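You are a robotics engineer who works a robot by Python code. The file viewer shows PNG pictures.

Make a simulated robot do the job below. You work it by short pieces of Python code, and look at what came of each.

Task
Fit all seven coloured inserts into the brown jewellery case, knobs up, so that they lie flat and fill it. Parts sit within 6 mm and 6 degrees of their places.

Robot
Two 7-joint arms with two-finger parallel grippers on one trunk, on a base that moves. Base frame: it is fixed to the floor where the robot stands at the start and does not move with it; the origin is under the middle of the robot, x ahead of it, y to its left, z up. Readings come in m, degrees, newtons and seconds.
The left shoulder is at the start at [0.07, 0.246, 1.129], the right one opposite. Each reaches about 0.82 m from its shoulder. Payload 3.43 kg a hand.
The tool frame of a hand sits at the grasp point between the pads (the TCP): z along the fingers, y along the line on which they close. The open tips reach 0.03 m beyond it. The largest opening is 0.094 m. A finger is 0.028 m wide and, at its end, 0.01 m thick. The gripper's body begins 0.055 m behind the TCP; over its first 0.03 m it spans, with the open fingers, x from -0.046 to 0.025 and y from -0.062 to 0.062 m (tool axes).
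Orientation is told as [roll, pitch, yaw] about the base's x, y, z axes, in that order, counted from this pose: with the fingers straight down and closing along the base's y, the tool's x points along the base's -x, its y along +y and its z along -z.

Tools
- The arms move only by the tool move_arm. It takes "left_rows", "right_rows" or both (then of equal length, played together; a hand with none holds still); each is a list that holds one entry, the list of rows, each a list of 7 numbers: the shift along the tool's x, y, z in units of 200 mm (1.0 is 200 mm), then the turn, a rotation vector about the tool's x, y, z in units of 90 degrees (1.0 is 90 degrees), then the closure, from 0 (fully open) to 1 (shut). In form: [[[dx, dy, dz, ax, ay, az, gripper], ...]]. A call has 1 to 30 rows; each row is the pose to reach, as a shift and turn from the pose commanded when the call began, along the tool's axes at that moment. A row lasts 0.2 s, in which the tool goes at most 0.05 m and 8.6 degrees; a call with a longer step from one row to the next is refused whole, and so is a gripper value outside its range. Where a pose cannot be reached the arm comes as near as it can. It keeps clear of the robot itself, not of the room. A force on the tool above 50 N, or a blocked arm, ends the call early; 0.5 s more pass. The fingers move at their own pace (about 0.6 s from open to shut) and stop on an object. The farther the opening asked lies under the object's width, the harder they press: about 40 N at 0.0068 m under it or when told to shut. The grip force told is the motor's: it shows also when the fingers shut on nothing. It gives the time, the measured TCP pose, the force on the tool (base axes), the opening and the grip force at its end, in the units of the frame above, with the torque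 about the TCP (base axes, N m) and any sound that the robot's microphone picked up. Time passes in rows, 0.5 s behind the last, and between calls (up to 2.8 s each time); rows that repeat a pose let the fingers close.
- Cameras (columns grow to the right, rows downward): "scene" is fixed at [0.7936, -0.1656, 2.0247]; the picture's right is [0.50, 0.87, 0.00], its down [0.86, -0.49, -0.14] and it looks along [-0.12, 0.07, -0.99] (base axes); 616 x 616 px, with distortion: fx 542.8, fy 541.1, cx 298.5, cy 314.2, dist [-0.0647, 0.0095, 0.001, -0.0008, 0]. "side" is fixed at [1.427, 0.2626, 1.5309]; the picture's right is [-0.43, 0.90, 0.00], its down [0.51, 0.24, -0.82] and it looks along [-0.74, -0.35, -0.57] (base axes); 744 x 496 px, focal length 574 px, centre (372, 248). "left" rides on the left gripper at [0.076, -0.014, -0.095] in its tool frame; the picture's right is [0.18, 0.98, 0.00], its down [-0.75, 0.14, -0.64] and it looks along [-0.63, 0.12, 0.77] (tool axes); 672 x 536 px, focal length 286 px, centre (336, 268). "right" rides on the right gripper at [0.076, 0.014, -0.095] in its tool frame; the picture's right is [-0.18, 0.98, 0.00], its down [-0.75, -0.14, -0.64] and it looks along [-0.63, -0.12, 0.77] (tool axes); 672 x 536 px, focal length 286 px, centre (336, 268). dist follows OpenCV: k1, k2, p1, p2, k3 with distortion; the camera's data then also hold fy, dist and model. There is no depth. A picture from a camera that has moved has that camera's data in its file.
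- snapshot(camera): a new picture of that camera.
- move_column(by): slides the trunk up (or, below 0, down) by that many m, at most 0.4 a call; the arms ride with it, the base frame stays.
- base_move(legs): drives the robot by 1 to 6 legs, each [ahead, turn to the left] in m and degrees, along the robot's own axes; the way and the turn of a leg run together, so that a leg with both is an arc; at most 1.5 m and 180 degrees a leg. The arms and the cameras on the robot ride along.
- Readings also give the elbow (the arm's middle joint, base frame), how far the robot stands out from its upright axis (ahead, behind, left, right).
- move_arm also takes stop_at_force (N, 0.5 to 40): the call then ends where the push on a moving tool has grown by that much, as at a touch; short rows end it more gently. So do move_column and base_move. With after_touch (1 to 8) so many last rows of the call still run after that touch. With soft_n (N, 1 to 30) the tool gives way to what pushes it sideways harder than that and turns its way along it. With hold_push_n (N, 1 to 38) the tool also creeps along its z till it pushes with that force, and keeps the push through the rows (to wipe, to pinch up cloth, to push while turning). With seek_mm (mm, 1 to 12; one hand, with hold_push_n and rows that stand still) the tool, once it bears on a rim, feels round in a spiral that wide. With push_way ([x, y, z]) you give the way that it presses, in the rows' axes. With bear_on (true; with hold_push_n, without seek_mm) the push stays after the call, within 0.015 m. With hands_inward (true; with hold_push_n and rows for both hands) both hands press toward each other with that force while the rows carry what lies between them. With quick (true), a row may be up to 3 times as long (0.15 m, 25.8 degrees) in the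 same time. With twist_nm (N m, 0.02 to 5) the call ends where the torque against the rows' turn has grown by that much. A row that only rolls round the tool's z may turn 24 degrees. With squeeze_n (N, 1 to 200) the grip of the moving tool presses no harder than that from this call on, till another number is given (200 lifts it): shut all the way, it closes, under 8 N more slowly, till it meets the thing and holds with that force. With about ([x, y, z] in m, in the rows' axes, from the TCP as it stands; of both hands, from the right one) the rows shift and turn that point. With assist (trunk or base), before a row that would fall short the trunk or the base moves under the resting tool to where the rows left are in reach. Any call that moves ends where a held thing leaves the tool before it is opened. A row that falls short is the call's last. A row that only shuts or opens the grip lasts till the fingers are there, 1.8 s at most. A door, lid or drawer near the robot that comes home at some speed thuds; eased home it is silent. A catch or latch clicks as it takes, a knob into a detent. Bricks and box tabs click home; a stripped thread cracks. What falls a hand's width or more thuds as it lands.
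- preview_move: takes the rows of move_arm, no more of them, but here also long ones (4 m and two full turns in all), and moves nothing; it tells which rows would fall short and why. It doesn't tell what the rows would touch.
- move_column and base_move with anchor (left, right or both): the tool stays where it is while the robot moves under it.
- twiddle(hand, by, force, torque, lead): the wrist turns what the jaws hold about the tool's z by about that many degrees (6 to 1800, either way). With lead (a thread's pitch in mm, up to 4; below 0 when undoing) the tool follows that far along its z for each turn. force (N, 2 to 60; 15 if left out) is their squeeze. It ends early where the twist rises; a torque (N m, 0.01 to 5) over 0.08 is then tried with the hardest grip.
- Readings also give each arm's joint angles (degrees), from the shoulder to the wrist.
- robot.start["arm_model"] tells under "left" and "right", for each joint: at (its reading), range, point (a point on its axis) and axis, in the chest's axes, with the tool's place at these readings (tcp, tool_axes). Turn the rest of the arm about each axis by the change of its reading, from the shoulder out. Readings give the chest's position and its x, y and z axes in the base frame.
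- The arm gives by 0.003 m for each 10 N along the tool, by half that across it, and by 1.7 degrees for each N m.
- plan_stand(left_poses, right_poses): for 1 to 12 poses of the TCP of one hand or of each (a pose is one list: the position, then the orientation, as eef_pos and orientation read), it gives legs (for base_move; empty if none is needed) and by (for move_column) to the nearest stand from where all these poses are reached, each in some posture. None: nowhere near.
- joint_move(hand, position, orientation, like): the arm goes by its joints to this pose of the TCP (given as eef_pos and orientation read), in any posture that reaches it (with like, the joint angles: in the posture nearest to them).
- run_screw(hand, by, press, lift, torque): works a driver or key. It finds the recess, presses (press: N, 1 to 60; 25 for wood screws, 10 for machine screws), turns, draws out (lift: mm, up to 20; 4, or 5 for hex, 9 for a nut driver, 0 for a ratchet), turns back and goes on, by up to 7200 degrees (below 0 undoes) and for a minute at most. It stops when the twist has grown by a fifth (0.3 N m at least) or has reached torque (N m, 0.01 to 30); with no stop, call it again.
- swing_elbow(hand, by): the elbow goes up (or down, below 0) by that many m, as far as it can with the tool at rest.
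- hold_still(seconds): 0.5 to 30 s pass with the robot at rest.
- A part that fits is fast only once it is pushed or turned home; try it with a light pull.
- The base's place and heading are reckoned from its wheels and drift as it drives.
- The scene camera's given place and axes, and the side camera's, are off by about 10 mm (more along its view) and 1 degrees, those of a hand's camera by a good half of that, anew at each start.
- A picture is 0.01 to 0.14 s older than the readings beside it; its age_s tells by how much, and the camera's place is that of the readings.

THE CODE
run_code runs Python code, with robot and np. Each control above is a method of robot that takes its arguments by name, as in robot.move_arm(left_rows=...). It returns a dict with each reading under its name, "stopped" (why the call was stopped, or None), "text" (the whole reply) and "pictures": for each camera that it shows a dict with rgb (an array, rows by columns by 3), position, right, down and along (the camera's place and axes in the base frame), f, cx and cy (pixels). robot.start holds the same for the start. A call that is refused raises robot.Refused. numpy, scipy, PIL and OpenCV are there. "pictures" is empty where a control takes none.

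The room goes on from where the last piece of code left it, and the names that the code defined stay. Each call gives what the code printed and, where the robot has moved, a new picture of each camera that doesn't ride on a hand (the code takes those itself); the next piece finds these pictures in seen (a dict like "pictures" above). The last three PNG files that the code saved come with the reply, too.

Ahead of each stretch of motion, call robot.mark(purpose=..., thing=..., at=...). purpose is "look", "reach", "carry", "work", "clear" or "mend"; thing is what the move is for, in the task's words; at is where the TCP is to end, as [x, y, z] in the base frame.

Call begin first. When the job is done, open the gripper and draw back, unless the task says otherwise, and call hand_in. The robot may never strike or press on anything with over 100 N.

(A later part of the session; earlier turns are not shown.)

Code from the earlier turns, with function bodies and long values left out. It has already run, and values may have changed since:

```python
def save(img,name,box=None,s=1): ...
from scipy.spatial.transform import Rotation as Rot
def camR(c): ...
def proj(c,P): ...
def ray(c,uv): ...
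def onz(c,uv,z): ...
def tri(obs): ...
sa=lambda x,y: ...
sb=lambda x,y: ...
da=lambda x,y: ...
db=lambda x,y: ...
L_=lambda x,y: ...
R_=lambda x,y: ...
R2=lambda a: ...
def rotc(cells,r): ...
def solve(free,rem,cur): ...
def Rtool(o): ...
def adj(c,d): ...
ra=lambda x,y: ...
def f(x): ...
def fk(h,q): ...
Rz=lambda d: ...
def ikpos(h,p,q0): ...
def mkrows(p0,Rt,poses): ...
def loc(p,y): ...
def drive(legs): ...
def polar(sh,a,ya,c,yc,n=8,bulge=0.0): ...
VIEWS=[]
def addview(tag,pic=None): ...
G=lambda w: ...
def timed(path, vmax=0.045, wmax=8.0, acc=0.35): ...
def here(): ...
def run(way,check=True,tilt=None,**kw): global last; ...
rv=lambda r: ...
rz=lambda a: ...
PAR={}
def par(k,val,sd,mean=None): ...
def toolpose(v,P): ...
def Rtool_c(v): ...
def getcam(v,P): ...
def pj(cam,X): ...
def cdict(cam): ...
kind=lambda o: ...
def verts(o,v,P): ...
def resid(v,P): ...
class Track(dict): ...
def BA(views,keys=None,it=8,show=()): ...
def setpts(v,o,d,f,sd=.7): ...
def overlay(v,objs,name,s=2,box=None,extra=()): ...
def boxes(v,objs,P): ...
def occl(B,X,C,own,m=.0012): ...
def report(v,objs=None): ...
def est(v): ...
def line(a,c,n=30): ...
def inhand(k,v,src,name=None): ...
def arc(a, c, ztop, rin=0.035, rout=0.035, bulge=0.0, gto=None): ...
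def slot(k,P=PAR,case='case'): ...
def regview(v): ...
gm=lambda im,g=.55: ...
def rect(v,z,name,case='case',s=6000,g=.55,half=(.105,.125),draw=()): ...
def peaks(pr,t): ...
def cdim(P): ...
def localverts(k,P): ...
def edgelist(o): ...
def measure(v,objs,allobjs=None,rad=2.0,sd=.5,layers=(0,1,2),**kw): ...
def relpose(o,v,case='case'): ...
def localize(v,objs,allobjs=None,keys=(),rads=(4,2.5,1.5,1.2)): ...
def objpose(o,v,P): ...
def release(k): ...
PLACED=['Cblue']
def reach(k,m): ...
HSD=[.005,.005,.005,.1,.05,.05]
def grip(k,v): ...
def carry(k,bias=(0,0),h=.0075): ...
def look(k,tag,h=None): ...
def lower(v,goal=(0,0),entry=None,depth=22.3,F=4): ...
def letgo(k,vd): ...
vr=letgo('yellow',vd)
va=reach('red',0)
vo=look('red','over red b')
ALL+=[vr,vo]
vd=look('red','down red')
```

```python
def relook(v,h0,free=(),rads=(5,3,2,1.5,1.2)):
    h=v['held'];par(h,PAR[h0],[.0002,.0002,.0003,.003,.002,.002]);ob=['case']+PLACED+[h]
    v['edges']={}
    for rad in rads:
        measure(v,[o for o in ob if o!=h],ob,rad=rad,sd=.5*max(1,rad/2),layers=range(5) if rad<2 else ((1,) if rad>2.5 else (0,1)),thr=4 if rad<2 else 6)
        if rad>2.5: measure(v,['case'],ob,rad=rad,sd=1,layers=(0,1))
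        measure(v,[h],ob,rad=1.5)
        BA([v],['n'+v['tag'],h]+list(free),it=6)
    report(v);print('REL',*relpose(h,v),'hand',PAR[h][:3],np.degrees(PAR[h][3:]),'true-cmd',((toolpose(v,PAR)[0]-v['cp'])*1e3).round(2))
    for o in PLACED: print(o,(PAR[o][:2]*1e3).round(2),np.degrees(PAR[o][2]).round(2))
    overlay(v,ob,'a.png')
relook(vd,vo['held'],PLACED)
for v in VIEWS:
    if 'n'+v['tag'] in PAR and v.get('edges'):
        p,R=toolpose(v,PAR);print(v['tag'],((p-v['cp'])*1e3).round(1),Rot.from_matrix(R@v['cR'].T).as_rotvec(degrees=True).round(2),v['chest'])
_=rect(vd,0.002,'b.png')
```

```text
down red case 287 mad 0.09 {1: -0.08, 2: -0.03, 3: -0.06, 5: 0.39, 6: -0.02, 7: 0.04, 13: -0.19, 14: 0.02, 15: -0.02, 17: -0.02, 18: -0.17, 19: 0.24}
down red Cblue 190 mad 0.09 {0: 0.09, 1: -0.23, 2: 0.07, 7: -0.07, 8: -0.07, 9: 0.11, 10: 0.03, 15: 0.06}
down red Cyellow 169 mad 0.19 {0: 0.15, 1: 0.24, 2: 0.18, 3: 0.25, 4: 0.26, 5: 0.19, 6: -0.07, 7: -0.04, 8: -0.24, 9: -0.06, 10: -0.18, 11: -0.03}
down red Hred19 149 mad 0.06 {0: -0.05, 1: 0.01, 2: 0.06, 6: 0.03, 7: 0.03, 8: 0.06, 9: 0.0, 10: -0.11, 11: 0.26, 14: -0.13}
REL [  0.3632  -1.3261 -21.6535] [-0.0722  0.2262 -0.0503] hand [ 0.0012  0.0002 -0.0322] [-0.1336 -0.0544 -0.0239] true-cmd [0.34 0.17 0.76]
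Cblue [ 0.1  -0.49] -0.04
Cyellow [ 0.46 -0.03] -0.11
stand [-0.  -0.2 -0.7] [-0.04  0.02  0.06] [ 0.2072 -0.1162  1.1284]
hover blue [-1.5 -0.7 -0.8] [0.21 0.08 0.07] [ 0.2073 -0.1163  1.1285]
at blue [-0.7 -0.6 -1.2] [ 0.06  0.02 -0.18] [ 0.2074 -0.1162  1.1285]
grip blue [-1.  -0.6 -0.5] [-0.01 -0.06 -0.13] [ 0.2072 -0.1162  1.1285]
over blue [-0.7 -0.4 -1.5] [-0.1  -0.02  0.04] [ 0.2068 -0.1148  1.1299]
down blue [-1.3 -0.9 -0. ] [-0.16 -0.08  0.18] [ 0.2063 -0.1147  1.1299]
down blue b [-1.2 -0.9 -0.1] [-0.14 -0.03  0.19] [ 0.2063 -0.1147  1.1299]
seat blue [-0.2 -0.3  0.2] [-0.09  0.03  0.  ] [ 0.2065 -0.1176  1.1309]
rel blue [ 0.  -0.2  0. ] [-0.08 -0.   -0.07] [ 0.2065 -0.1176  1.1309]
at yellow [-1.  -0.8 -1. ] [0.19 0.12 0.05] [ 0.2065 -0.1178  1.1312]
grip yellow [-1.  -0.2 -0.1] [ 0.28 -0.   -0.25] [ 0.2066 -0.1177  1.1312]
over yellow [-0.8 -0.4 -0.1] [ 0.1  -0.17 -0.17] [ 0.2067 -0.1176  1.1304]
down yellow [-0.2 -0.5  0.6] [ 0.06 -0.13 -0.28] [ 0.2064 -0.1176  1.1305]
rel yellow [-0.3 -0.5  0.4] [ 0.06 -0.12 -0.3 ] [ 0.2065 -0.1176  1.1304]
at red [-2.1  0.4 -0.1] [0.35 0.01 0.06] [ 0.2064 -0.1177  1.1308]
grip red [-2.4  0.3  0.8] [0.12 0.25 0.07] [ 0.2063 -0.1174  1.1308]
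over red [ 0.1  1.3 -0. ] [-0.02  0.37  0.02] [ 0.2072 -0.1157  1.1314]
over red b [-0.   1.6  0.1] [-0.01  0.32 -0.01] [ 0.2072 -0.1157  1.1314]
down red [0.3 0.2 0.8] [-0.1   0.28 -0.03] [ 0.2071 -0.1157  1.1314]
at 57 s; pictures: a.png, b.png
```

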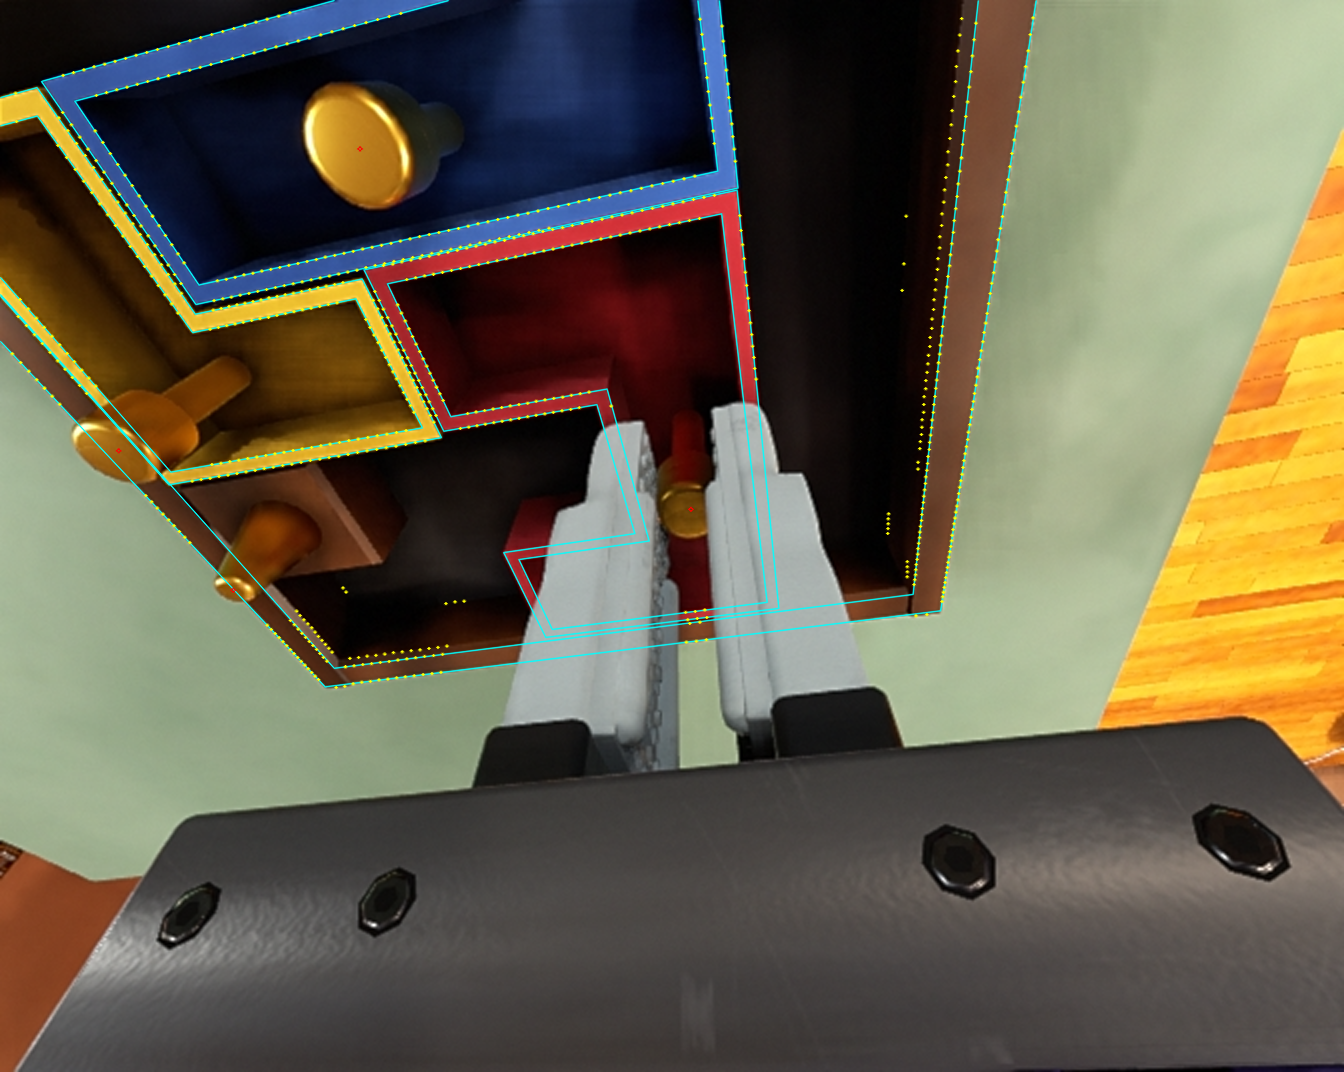

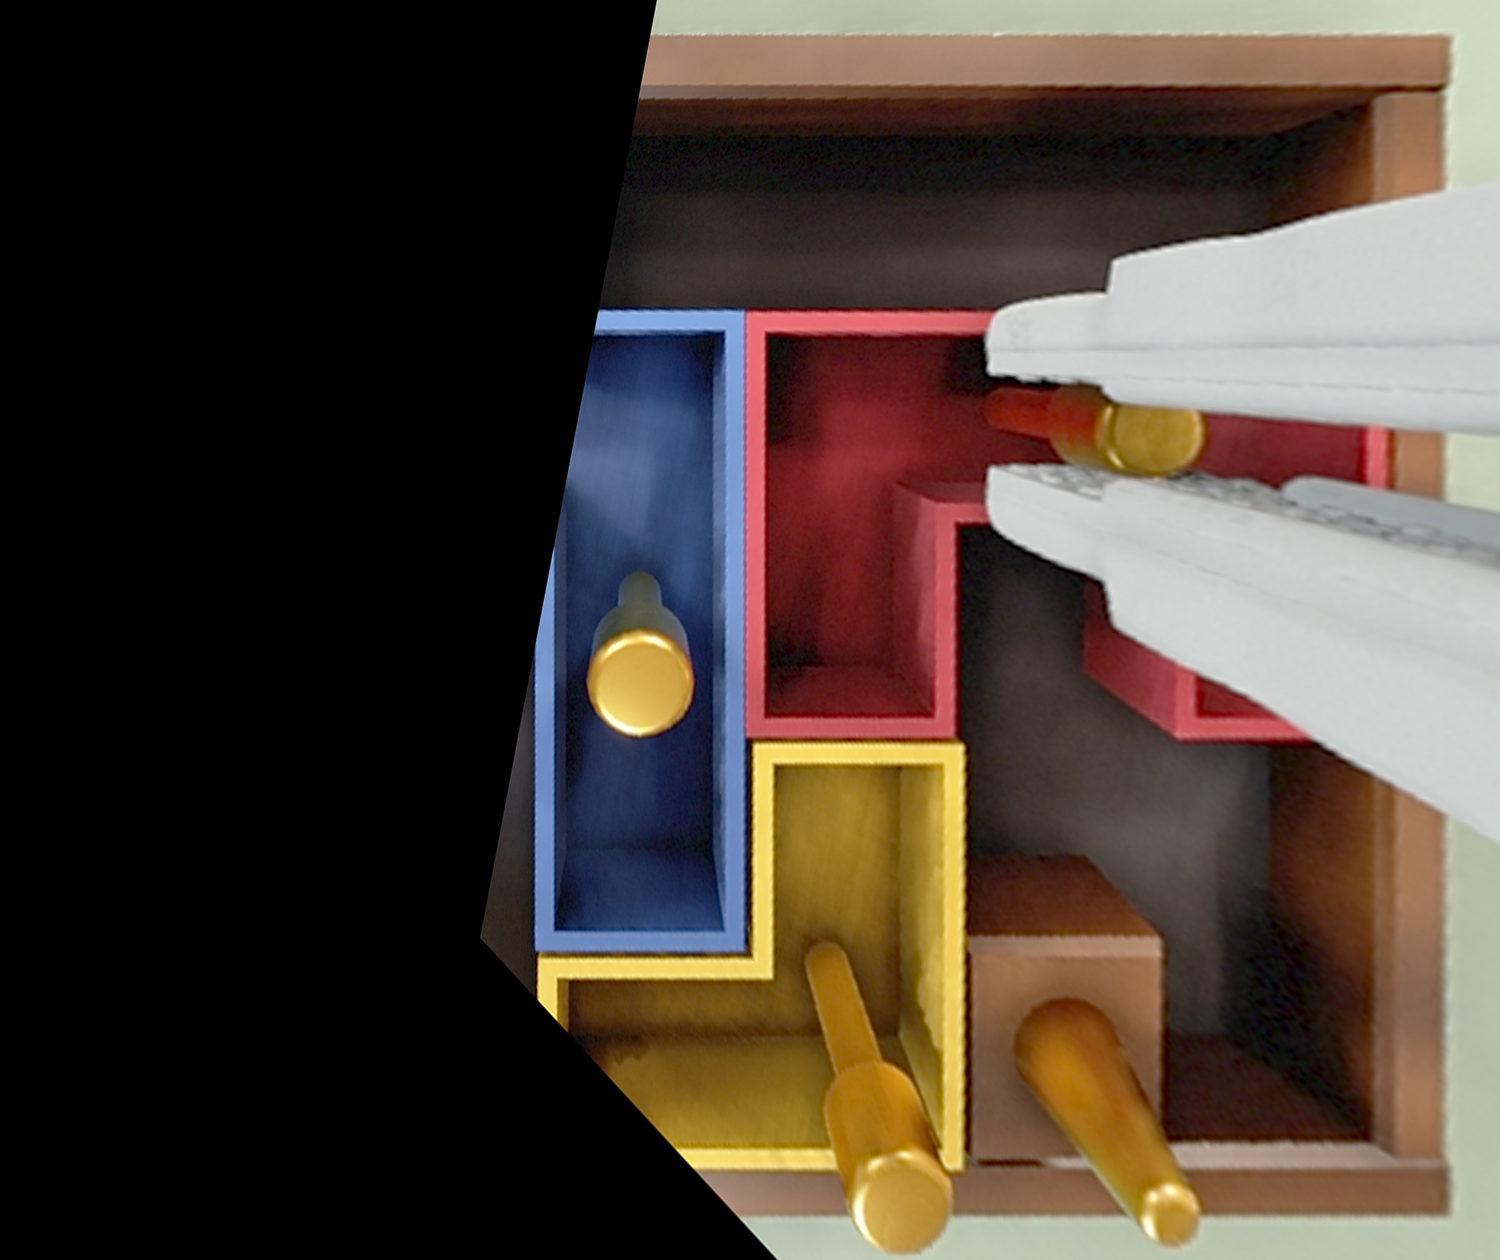

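```python
def nudge(v,goal=(0,0),dz=0.0,gain=1.0,n=3):
    off,rr=relpose(v['held'],v);c=here();d=np.r_[R2(PAR['case'][2])@(np.array(goal)-off[:2])*1e-3*gain,dz*1e-3,-rr[2],0]
    return run([c+d*s for s in np.linspace(0,1,n+1)[1:]],check=False,stop_at_force=6)
def look2(k,tag,h0,free=None):
    v=addview(tag);regview(v);v['held']='H'+k+str(len(VIEWS));relook(v,h0,PLACED if free is None else free);return v
nudge(vd,(0.05,0.0),dz=0.5)
vd=look2('red','down red 2',vo['held'])
```

```text
3 rows; stopped None pos [0.6631, 0.2994, 0.9108] [0.1, 0.0, 91.7] err mm [ 0.6 -1.4  0.2] F [1.0, 0.4, 0.5] M [0.0, -0.09, -0.02] w 0.0137 32.5 q [125.6, -11.5, 4.2, 70.5, 21.4, -63.9, -9.9] []
down red 2 case 276 mad 0.08 {1: -0.07, 2: -0.02, 3: -0.05, 5: 0.4, 6: 0.03, 7: 0.06, 13: -0.18, 14: -0.05, 15: -0.02, 17: 0.01, 19: 0.41}
down red 2 Cblue 198 mad 0.09 {0: 0.11, 1: -0.1, 2: 0.02, 7: -0.05, 8: -0.07, 9: 0.11, 10: -0.04, 15: 0.06}
down red 2 Cyellow 168 mad 0.17 {0: 0.17, 1: 0.23, 2: 0.12, 3: 0.26, 4: 0.3, 6: -0.06, 7: -0.06, 8: -0.25, 9: -0.06, 10: -0.16, 11: -0.05}
down red 2 Hred20 149 mad 0.06 {0: -0.05, 1: 0.09, 2: 0.05, 6: 0.0, 7: 0.04, 8: 0.05, 9: -0.04, 10: -0.11, 11: 0.23, 14: -0.1}
REL [ -0.1841  -1.1483 -21.7547] [-0.0742  0.0955 -0.043 ] hand [ 0.0012  0.0002 -0.0322] [-0.1301 -0.0661 -0.0083] true-cmd [ 0.06 -0.98  0.14]
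Cblue [ 0.1  -0.54] -0.01
Cyellow [ 0.45 -0.06] -0.1
at 58 s; pictures: scene, side, a.png
```

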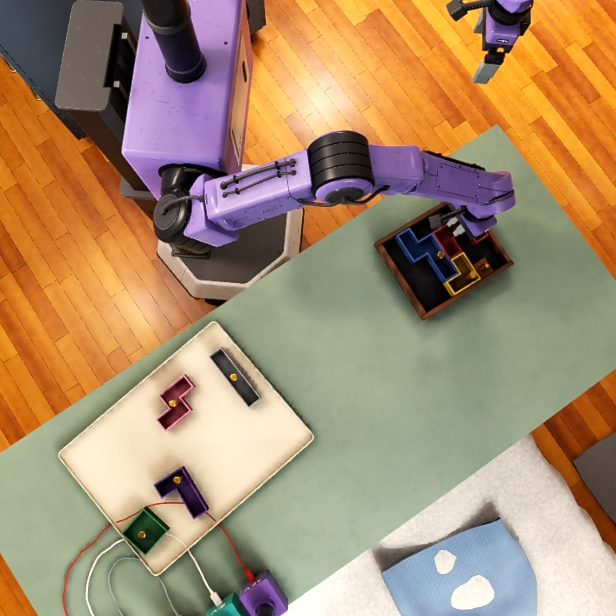

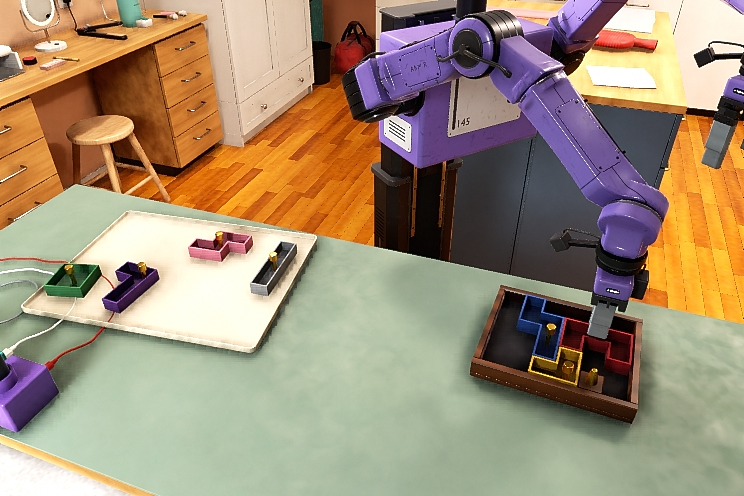

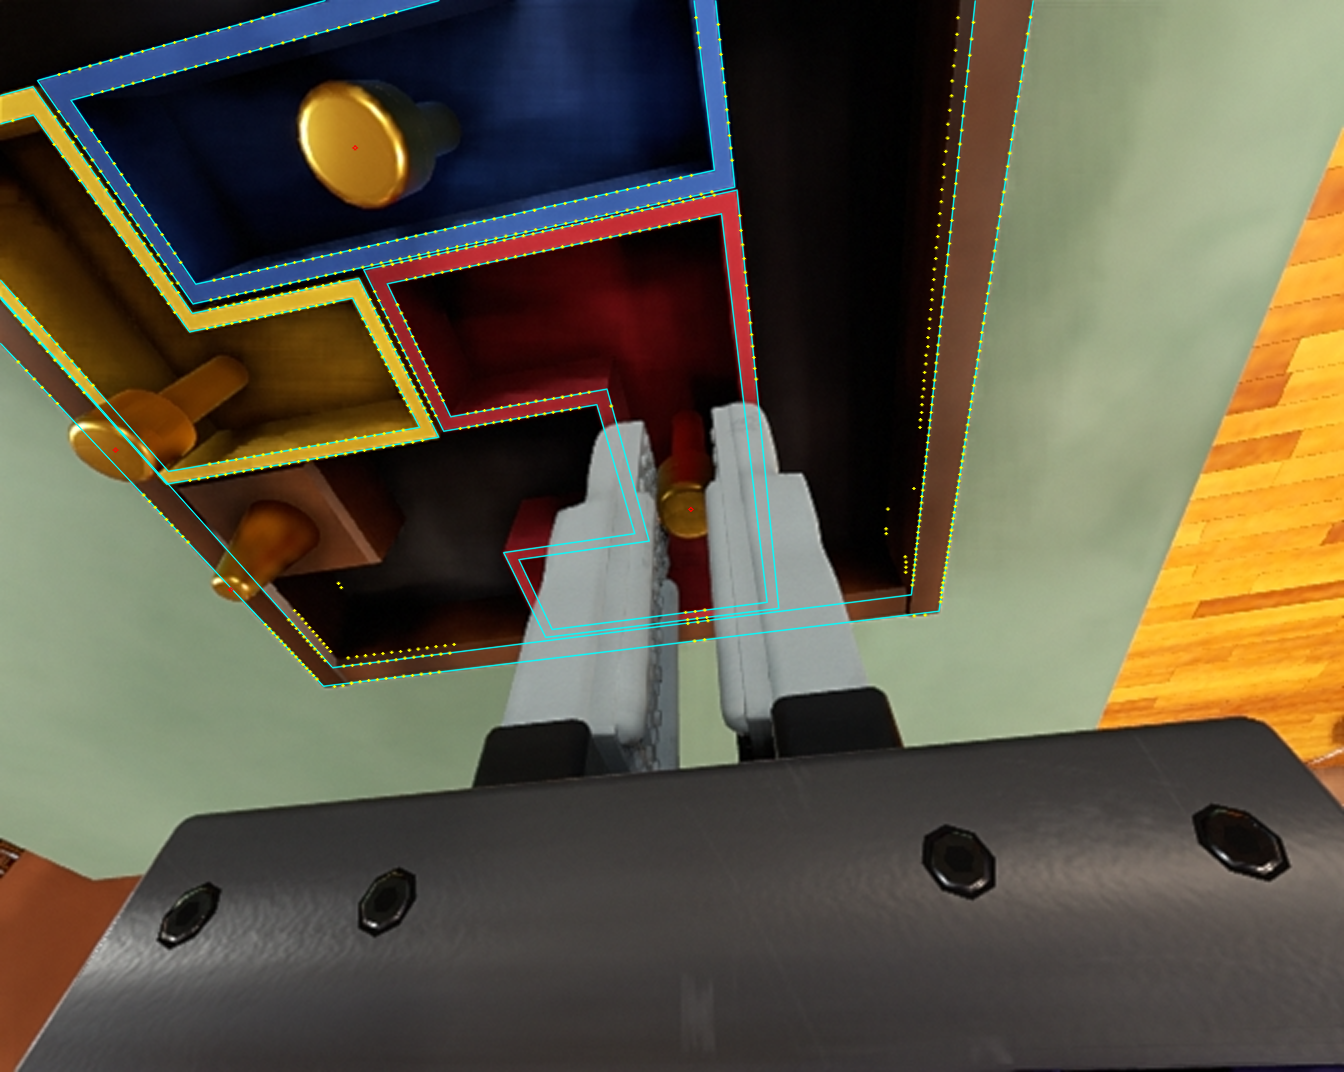

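```python
nudge(vd,(0.1,0.0),dz=0.6)
vd=look2('red','down red 3',vo['held'])
```

```text
3 rows; stopped None pos [0.6622, 0.3007, 0.9112] [0.3, 0.0, 91.8] err mm [-0.5 -1.3  0. ] F [-0.5, 0.2, -1.2] M [-0.03, 0.02, -0.04] w 0.0137 32.6 q [125.3, -11.5, 4.3, 69.8, 21.5, -64.5, -9.7] []
down red 3 case 274 mad 0.10 {1: -0.08, 2: -0.01, 3: -0.07, 5: 0.37, 6: -0.0, 7: 0.06, 13: -0.2, 14: 0.0, 15: -0.08, 17: -0.01, 18: 0.0, 19: 0.57}
down red 3 Cblue 192 mad 0.04 {0: 0.08, 1: 0.02, 2: 0.03, 7: -0.06, 8: -0.11, 9: 0.01, 10: -0.04, 15: 0.09}
down red 3 Cyellow 167 mad 0.17 {0: 0.16, 1: 0.22, 2: 0.13, 3: 0.26, 4: 0.28, 6: -0.06, 7: -0.06, 8: -0.24, 9: -0.05, 10: -0.17}
down red 3 Hred21 149 mad 0.08 {0: 0.11, 1: 0.02, 2: 0.11, 6: 0.06, 7: -0.01, 8: -0.09, 9: -0.04, 10: -0.04, 11: 0.24, 14: -0.19}
REL [ -0.0213   0.7528 -21.1088] [-0.0377  0.2709 -0.0048] hand [ 0.0012  0.0002 -0.0321] [-0.1132 -0.0544 -0.0374] true-cmd [ 0.04 -0.18  0.11]
Cblue [ 0.09 -0.51] -0.06
Cyellow [ 0.43 -0.06] -0.1
at 59 s; pictures: scene, side, a.png
```

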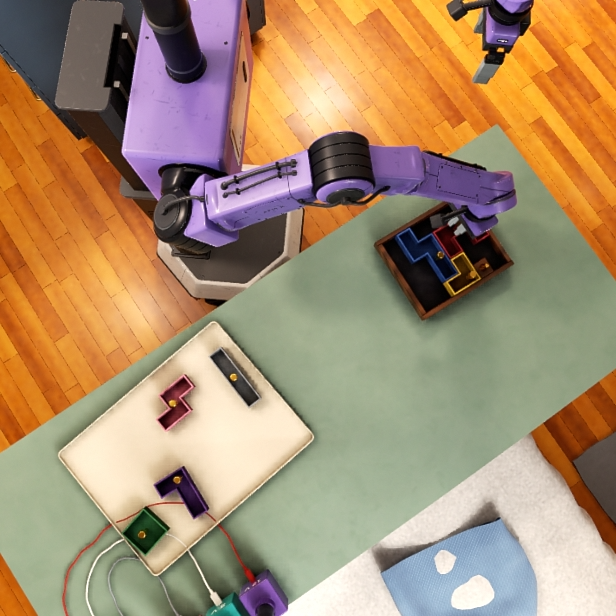

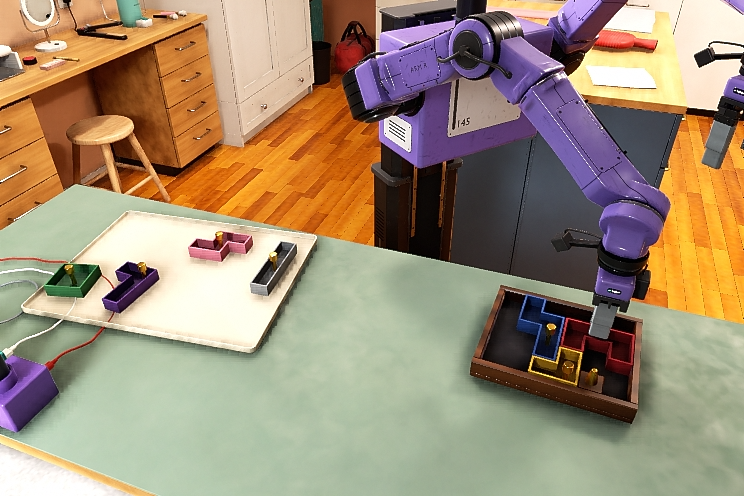

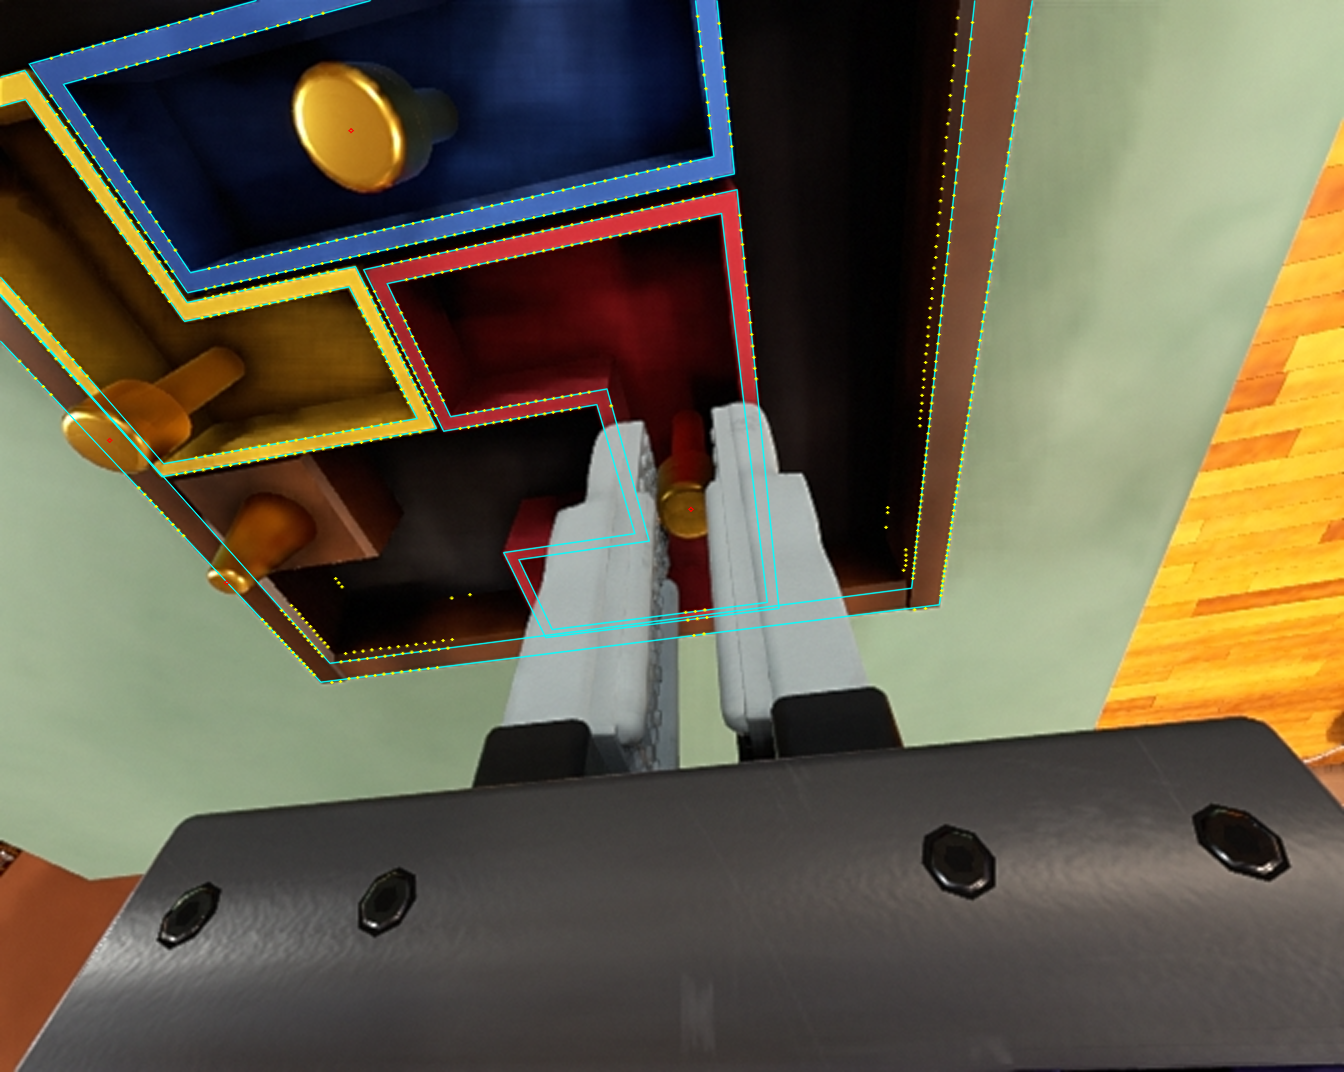

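```python
nudge(vd,(0.0,0.4),dz=-0.9,n=1)
vr=letgo('red',vd)
va=reach('pink',0)
```

```text
1 rows; stopped None pos [0.6628, 0.3009, 0.9105] [0.1, 0.2, 91.9] err mm [ 0.  -0.7  0.2] F [0.1, -0.2, 0.7] M [0.01, -0.03, 0.02] w 0.0137 32.0 q [125.3, -11.5, 4.2, 69.9, 21.4, -64.2, -9.8] []
2 rows; stopped None pos [0.6627, 0.3008, 0.9103] [0.1, 0.2, 91.9] err mm [-0.1 -0.8  0. ] F [0.0, 0.2, -0.5] M [-0.03, 0.04, 0.01] w 0.0277 0.1 q [125.3, -11.5, 4.2, 70.0, 21.4, -64.2, -9.8] []
rel red case 223 mad 0.10 {1: -0.1, 2: -0.09, 3: -0.07, 5: 0.35, 6: 0.02, 7: 0.05, 13: -0.2, 14: -0.08, 15: 0.03}
rel red Cblue 192 mad 0.05 {0: 0.05, 1: 0.02, 2: 0.02, 7: -0.08, 8: -0.11, 9: 0.02, 10: -0.05, 15: 0.1}
rel red Cyellow 167 mad 0.17 {0: 0.18, 1: 0.2, 2: 0.13, 3: 0.27, 4: 0.26, 6: -0.05, 7: -0.06, 8: -0.24, 9: -0.07, 10: -0.18}
rel red Cred 165 mad 0.09 {0: 0.11, 1: 0.08, 2: 0.12, 6: 0.11, 7: 0.08, 8: -0.08, 9: -0.01, 10: -0.0, 11: 0.17, 14: -0.11}
Cblue [ 0.09 -0.51] -0.06
Cyellow [ 0.43 -0.06] -0.1
Cred [0.18 0.32] 0.02
24 rows; stopped None pos [0.6897, -0.4252, 0.9023] [0.0, 0.0, 10.2] err mm [-2.2 -0.3 -0.3] F [-0.2, -0.9, -0.3] M [0.01, -0.01, -0.02] w 0.0277 0.0 q [153.2, 28.9, -94.7, 127.3, 63.4, -44.4, -83.2] []
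at pink Tpink 171 mad 0.11 {0: 0.07, 1: 0.13, 4: -0.05, 6: -0.16, 7: -0.05, 8: -0.06, 9: 0.03, 12: 0.11, 14: 0.09, 15: 0.17, 16: 0.0, 18: -0.04}
knob in tool [-0.0018 -0.0004  0.032 ] [ 0.0003  0.0004 -0.0004  0.0031 -0.0008 -0.0012] [ 0.6918 -0.4247  0.1751]
at 66 s; pictures: scene, side, a.png
```

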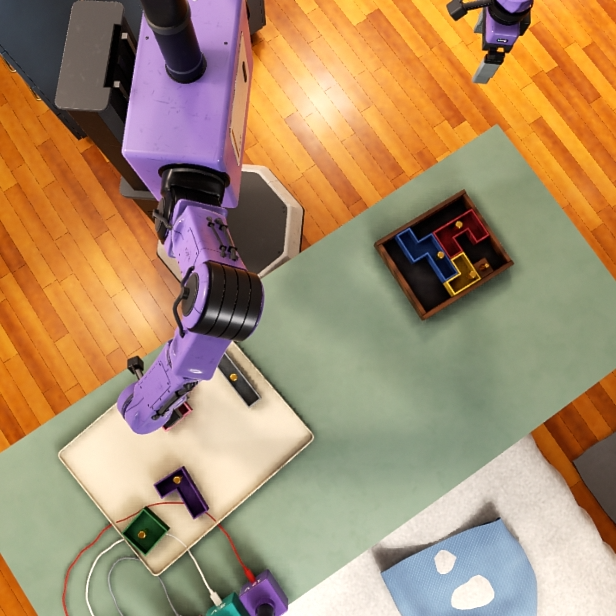

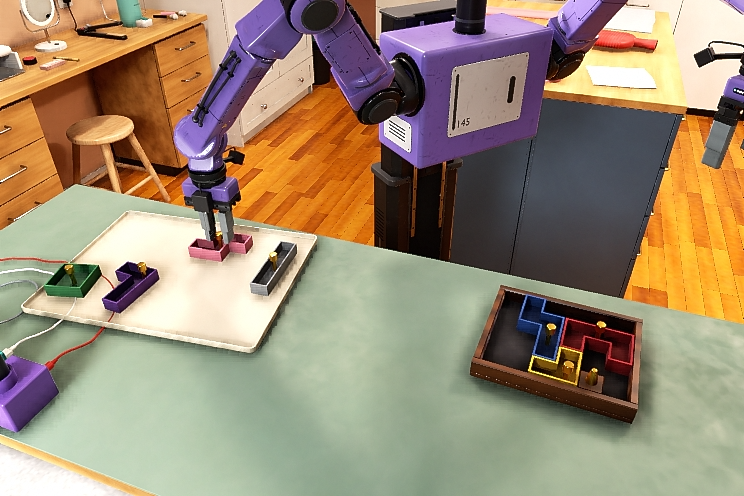

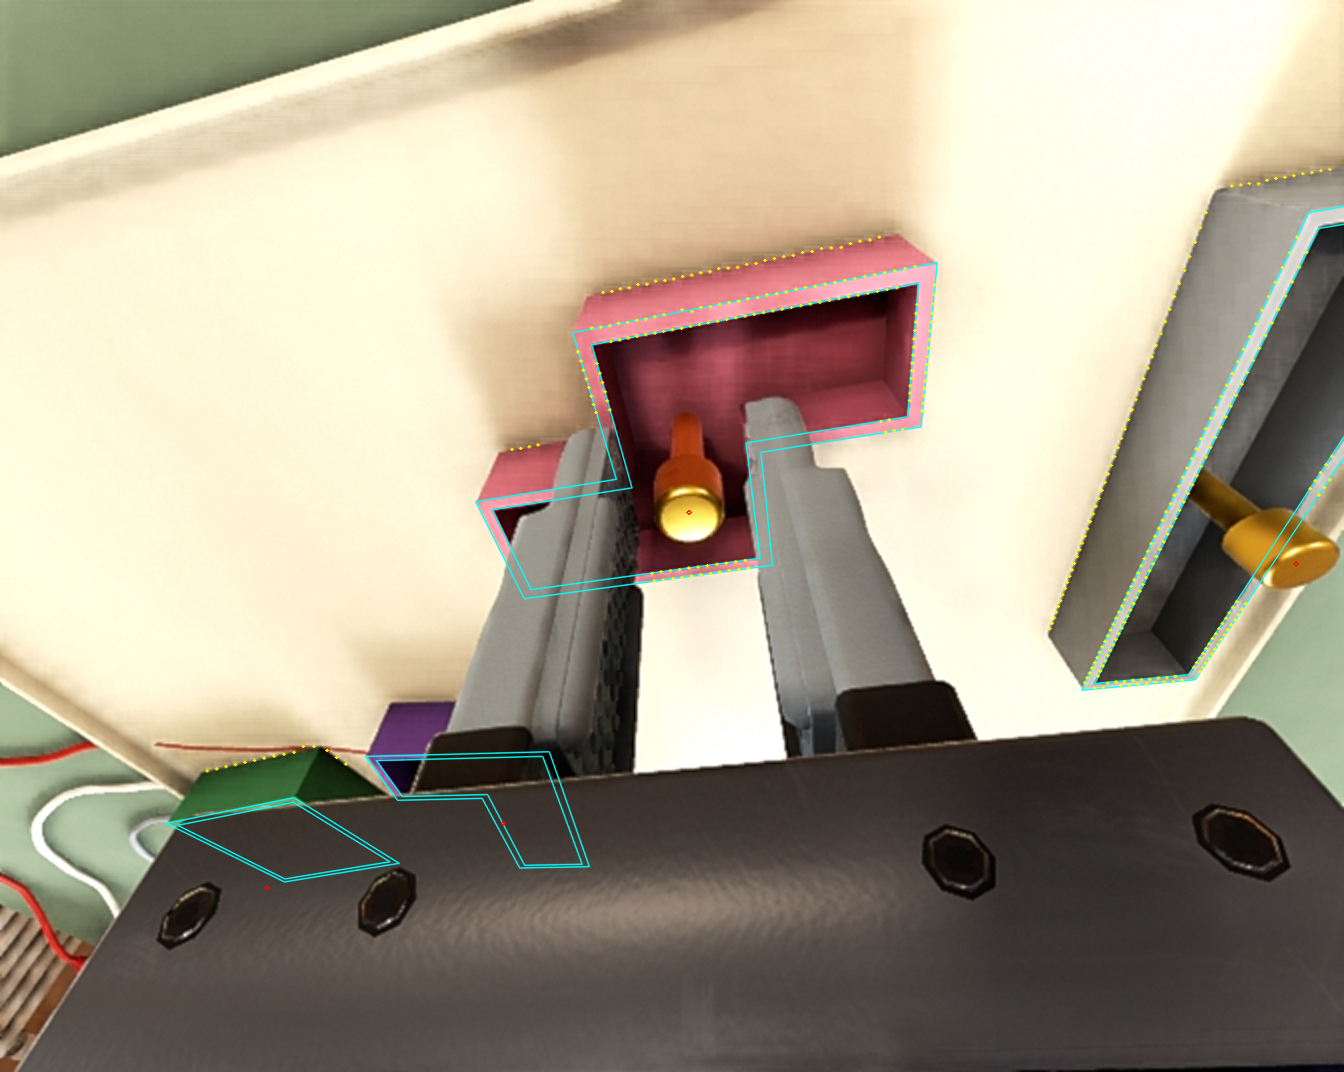

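```python
par('Cblue0',[.0001,.0002,.0018],[.003,.003,.03])
for v in ALL:
    if 'Cblue' in v.get('edges',{}): v['edges']['Cblue0']=v['edges'].pop('Cblue')
ALL+=[vr,va];BA(ALL,show=('dim','cm','case','Tgrey','Cblue','Cred','Cyellow'))
def carry(k,bias=(0,0),tail=(10.5,8.5,7.0,6.0,5.3)):
    H=PAR['H'+k+'0'];xy,ang=slot(k);xy=xy+R2(PAR['case'][2])@np.array(bias)*1e-3
    yaw=ang-np.degrees(H[3]);yaw=(yaw+120)%360-120
    c=np.r_[xy-R2(np.radians(yaw))@H[:2]+[0,.0002],PAR['case'][3]+PAR['dim'][3]-H[2],yaw,1]
    up=lambda h:c+[0,0,h*1e-3,0,0]
    robot.mark(purpose='carry',thing=k+' insert',at=[float(xy[0]),float(xy[1]),0.910])
    for vm,wm,ac in [(.045,8,.3),(.048,8.4,.34),(.0495,8.5,.4)]:
        way=list(timed(arc(here(),up(14),0.985),vm,wm,ac))+[up(h) for h in tail]
        if len(way)<=30: break
    if len(way)>30: run(way[:-len(tail)]);run(way[-len(tail):])
    else: run(way)
    par('H'+k,H,HSD)
    v=look(k,'over '+k,'H'+k);print('true-cmd',((toolpose(v,PAR)[0]-v['cp'])*1e3).round(2));return v
grip('pink',va)
vo=carry('pink',(0.3,0.3))
```

```text
dim [0.0359 0.0011 0.0031 0.0237] +- [0.0001 0.     0.     0.    ]
Tgrey [ 0.7077 -0.2867  0.1569] +- [0.0004 0.0004 0.0017]
case [0.6999 0.2493 0.031  0.8765] +- [0.0003 0.0005 0.0017 0.002 ]
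cm [0.0018 0.0085 0.0335 0.0232 0.0015 0.002  0.0218] +- [0.     0.     0.001  0.0014 0.     0.     0.0001]
Cblue [ 0.0001 -0.0004 -0.0009] +- [0.     0.0001 0.0006]
Cyellow [ 0.0004  0.     -0.002 ] +- [0.     0.     0.0007]
Cred [0.0002 0.0004 0.0002] +- [0.0001 0.0001 0.0011]
shift [ 0.002   0.0001 -0.0321]
3 rows; stopped None pos [0.6926, -0.4245, 0.9016] [-0.1, 0.0, 10.2] err mm [-1.3  0.3 -1. ] F [0.4, -0.6, 0.7] M [0.02, 0.0, 0.02] w 0.0138 32.8 q [153.1, 29.1, -94.5, 127.0, 63.3, -44.5, -82.9] []
grip pink Hpink0 177 mad 0.11 {0: -0.0, 1: 0.07, 2: -0.05, 3: -0.09, 4: 0.01, 6: -0.12, 7: -0.11, 8: -0.02, 9: -0.09, 11: -0.11, 12: 0.14, 14: 0.11, 15: 0.06, 16: 0.02, 18: -0.12}
in hand [ 0.0012  0.0001 -0.0317] [ 0.031  -0.1091  0.2286]
29 rows; stopped None pos [0.7347, 0.322, 0.9385] [-0.3, -0.1, 91.4] err mm [0.7 0.4 1.3] F [-0.3, 0.3, -0.8] M [-0.02, -0.01, -0.03] w 0.0138 32.3 q [115.2, -14.7, -16.2, 48.9, 45.3, -81.0, -15.3] []
over pink case 268 mad 0.10 {1: -0.09, 2: 0.09, 3: 0.13, 5: 0.22, 6: 0.05, 7: -0.13, 14: 0.0, 15: -0.01, 18: -0.08}
over pink Cblue 28 mad 0.05 {0: 0.03, 8: -0.05, 9: -0.07}
over pink Cyellow 150 mad 0.15 {0: 0.21, 1: 0.13, 2: 0.13, 3: 0.27, 4: 0.26, 6: -0.11, 7: -0.12, 9: -0.22, 10: -0.17}
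over pink Cred 174 mad 0.10 {2: 0.01, 6: -0.23, 7: 0.08, 8: -0.1, 9: -0.04, 10: -0.01, 11: -0.11, 14: -0.1, 15: -0.14}
over pink Hpink 170 mad 0.10 {0: -0.15, 1: 0.01, 2: 0.19, 3: 0.02, 4: 0.08, 6: 0.2, 7: 0.05, 8: 0.1, 9: -0.23, 11: -0.14, 12: 0.17, 14: -0.05, 15: -0.12, 16: 0.06, 18: 0.08}
REL [0.2292 0.1848 6.4456] [-0.4367 -0.398  -0.2358] hand [ 0.0011  0.0001 -0.0315] [ 0.0814 -0.0688  0.4718] n [-0.0009 -0.0006 -0.0004 -0.0011 -0.0006  0.001 ]
true-cmd [-0.25 -0.27  0.9 ]
at 73 s; pictures: scene, side, a.png
```

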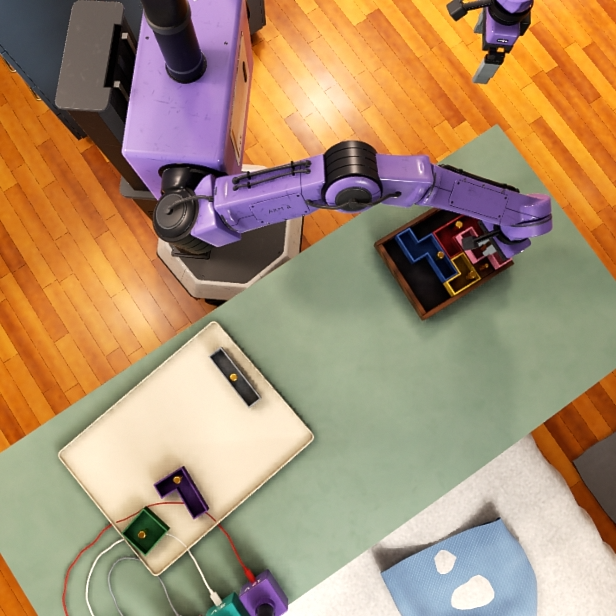

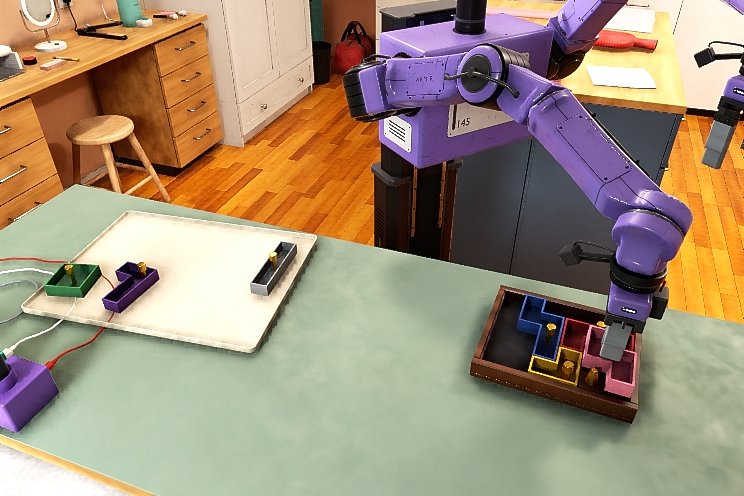

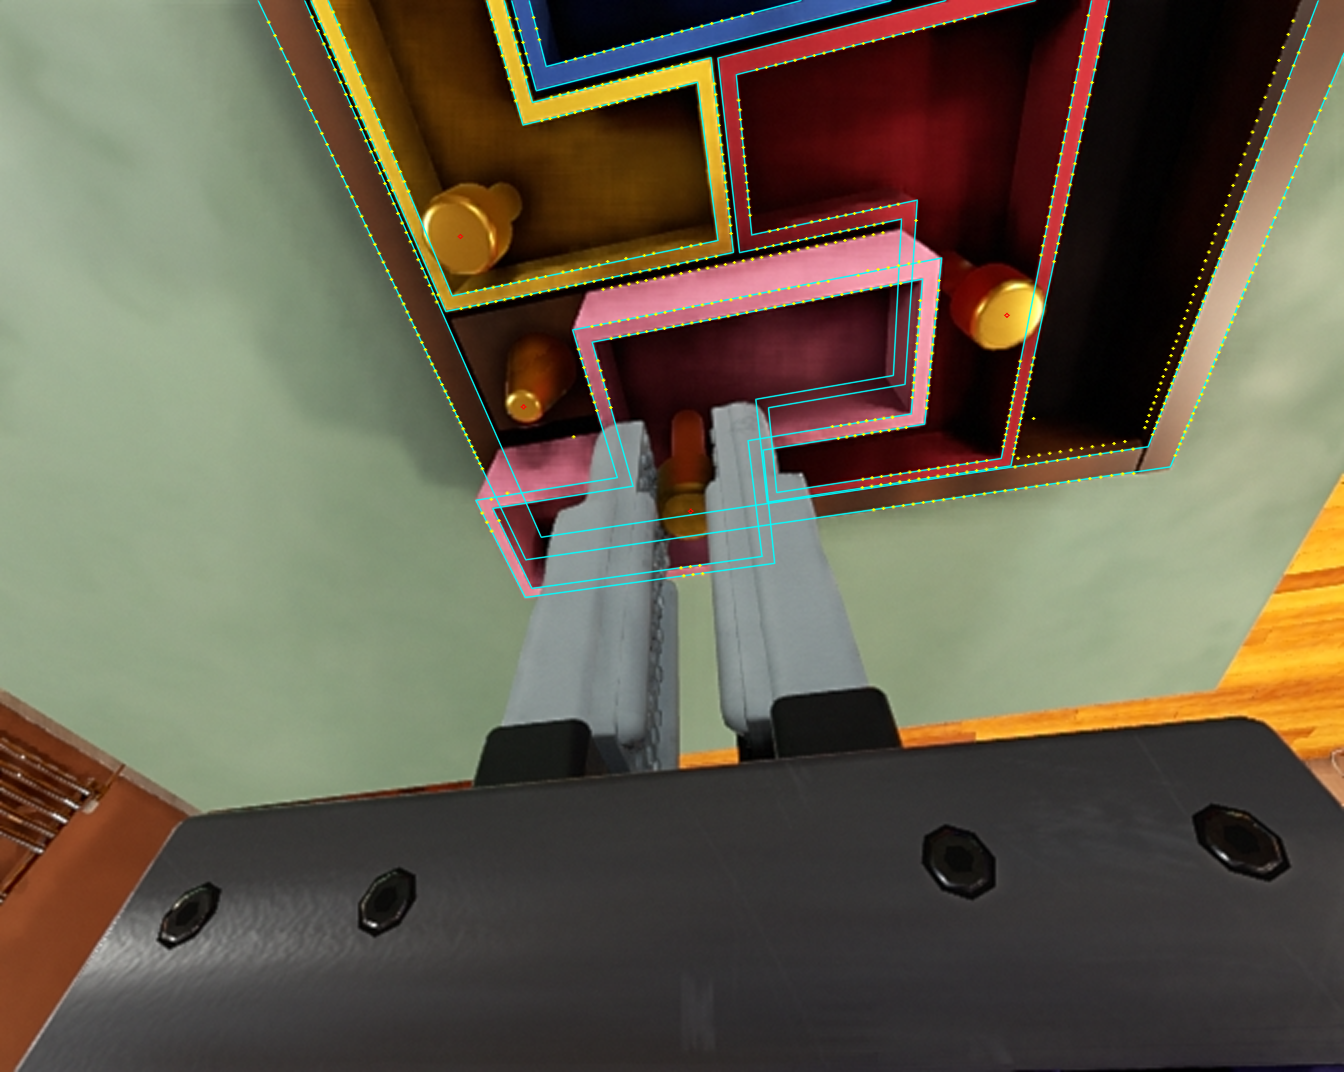

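```python
lower(vo,(0.1,0.3),(0.25,0.4))
vd=look2('pink','down pink',vo['held'])
```

```text
13 rows; stopped None pos [0.735, 0.3209, 0.9099] [-0.2, 0.0, 91.9] err mm [ 1.1 -0.8  1.4] F [0.0, -0.2, 1.1] M [-0.03, 0.14, 0.0] w 0.0138 33.1 q [112.2, -14.5, -16.2, 48.5, 44.3, -77.9, -17.0] []
down pink case 121 mad 0.04 {1: -0.01, 2: -0.0, 5: 0.53, 6: 0.02, 14: -0.04}
down pink Cblue 23 mad 0.02 {0: -0.04, 8: 0.01, 9: -0.01}
down pink Cyellow 126 mad 0.09 {0: 0.13, 1: 0.08, 2: 0.07, 4: 0.15, 6: -0.08, 7: -0.07, 9: -0.11, 10: -0.19}
down pink Cred 231 mad 0.08 {1: 0.08, 3: -0.15, 4: 0.09, 6: -0.07, 7: 0.1, 8: -0.01, 9: -0.01, 10: 0.01, 11: 0.1, 12: 0.04, 14: 0.03, 15: -0.08}
down pink Hpink26 134 mad 0.08 {0: 0.09, 1: 0.03, 3: 0.06, 4: 0.21, 6: 0.21, 7: -0.01, 8: -0.07, 9: -0.24, 12: 0.13, 14: -0.09, 15: -0.02}
REL [ -0.0105  -0.2868 -21.5347] [-0.2655 -0.2605  0.2045] hand [ 0.001   0.0001 -0.0314] [ 0.005  -0.066   0.3737] true-cmd [-0.29 -0.83  1.62]
Cblue [ 0.14 -0.47] -0.12
Cyellow [ 0.5  -0.05] -0.12
Cred [0.24 0.3 ] 0.06
at 76 s; pictures: scene, side, a.png
```

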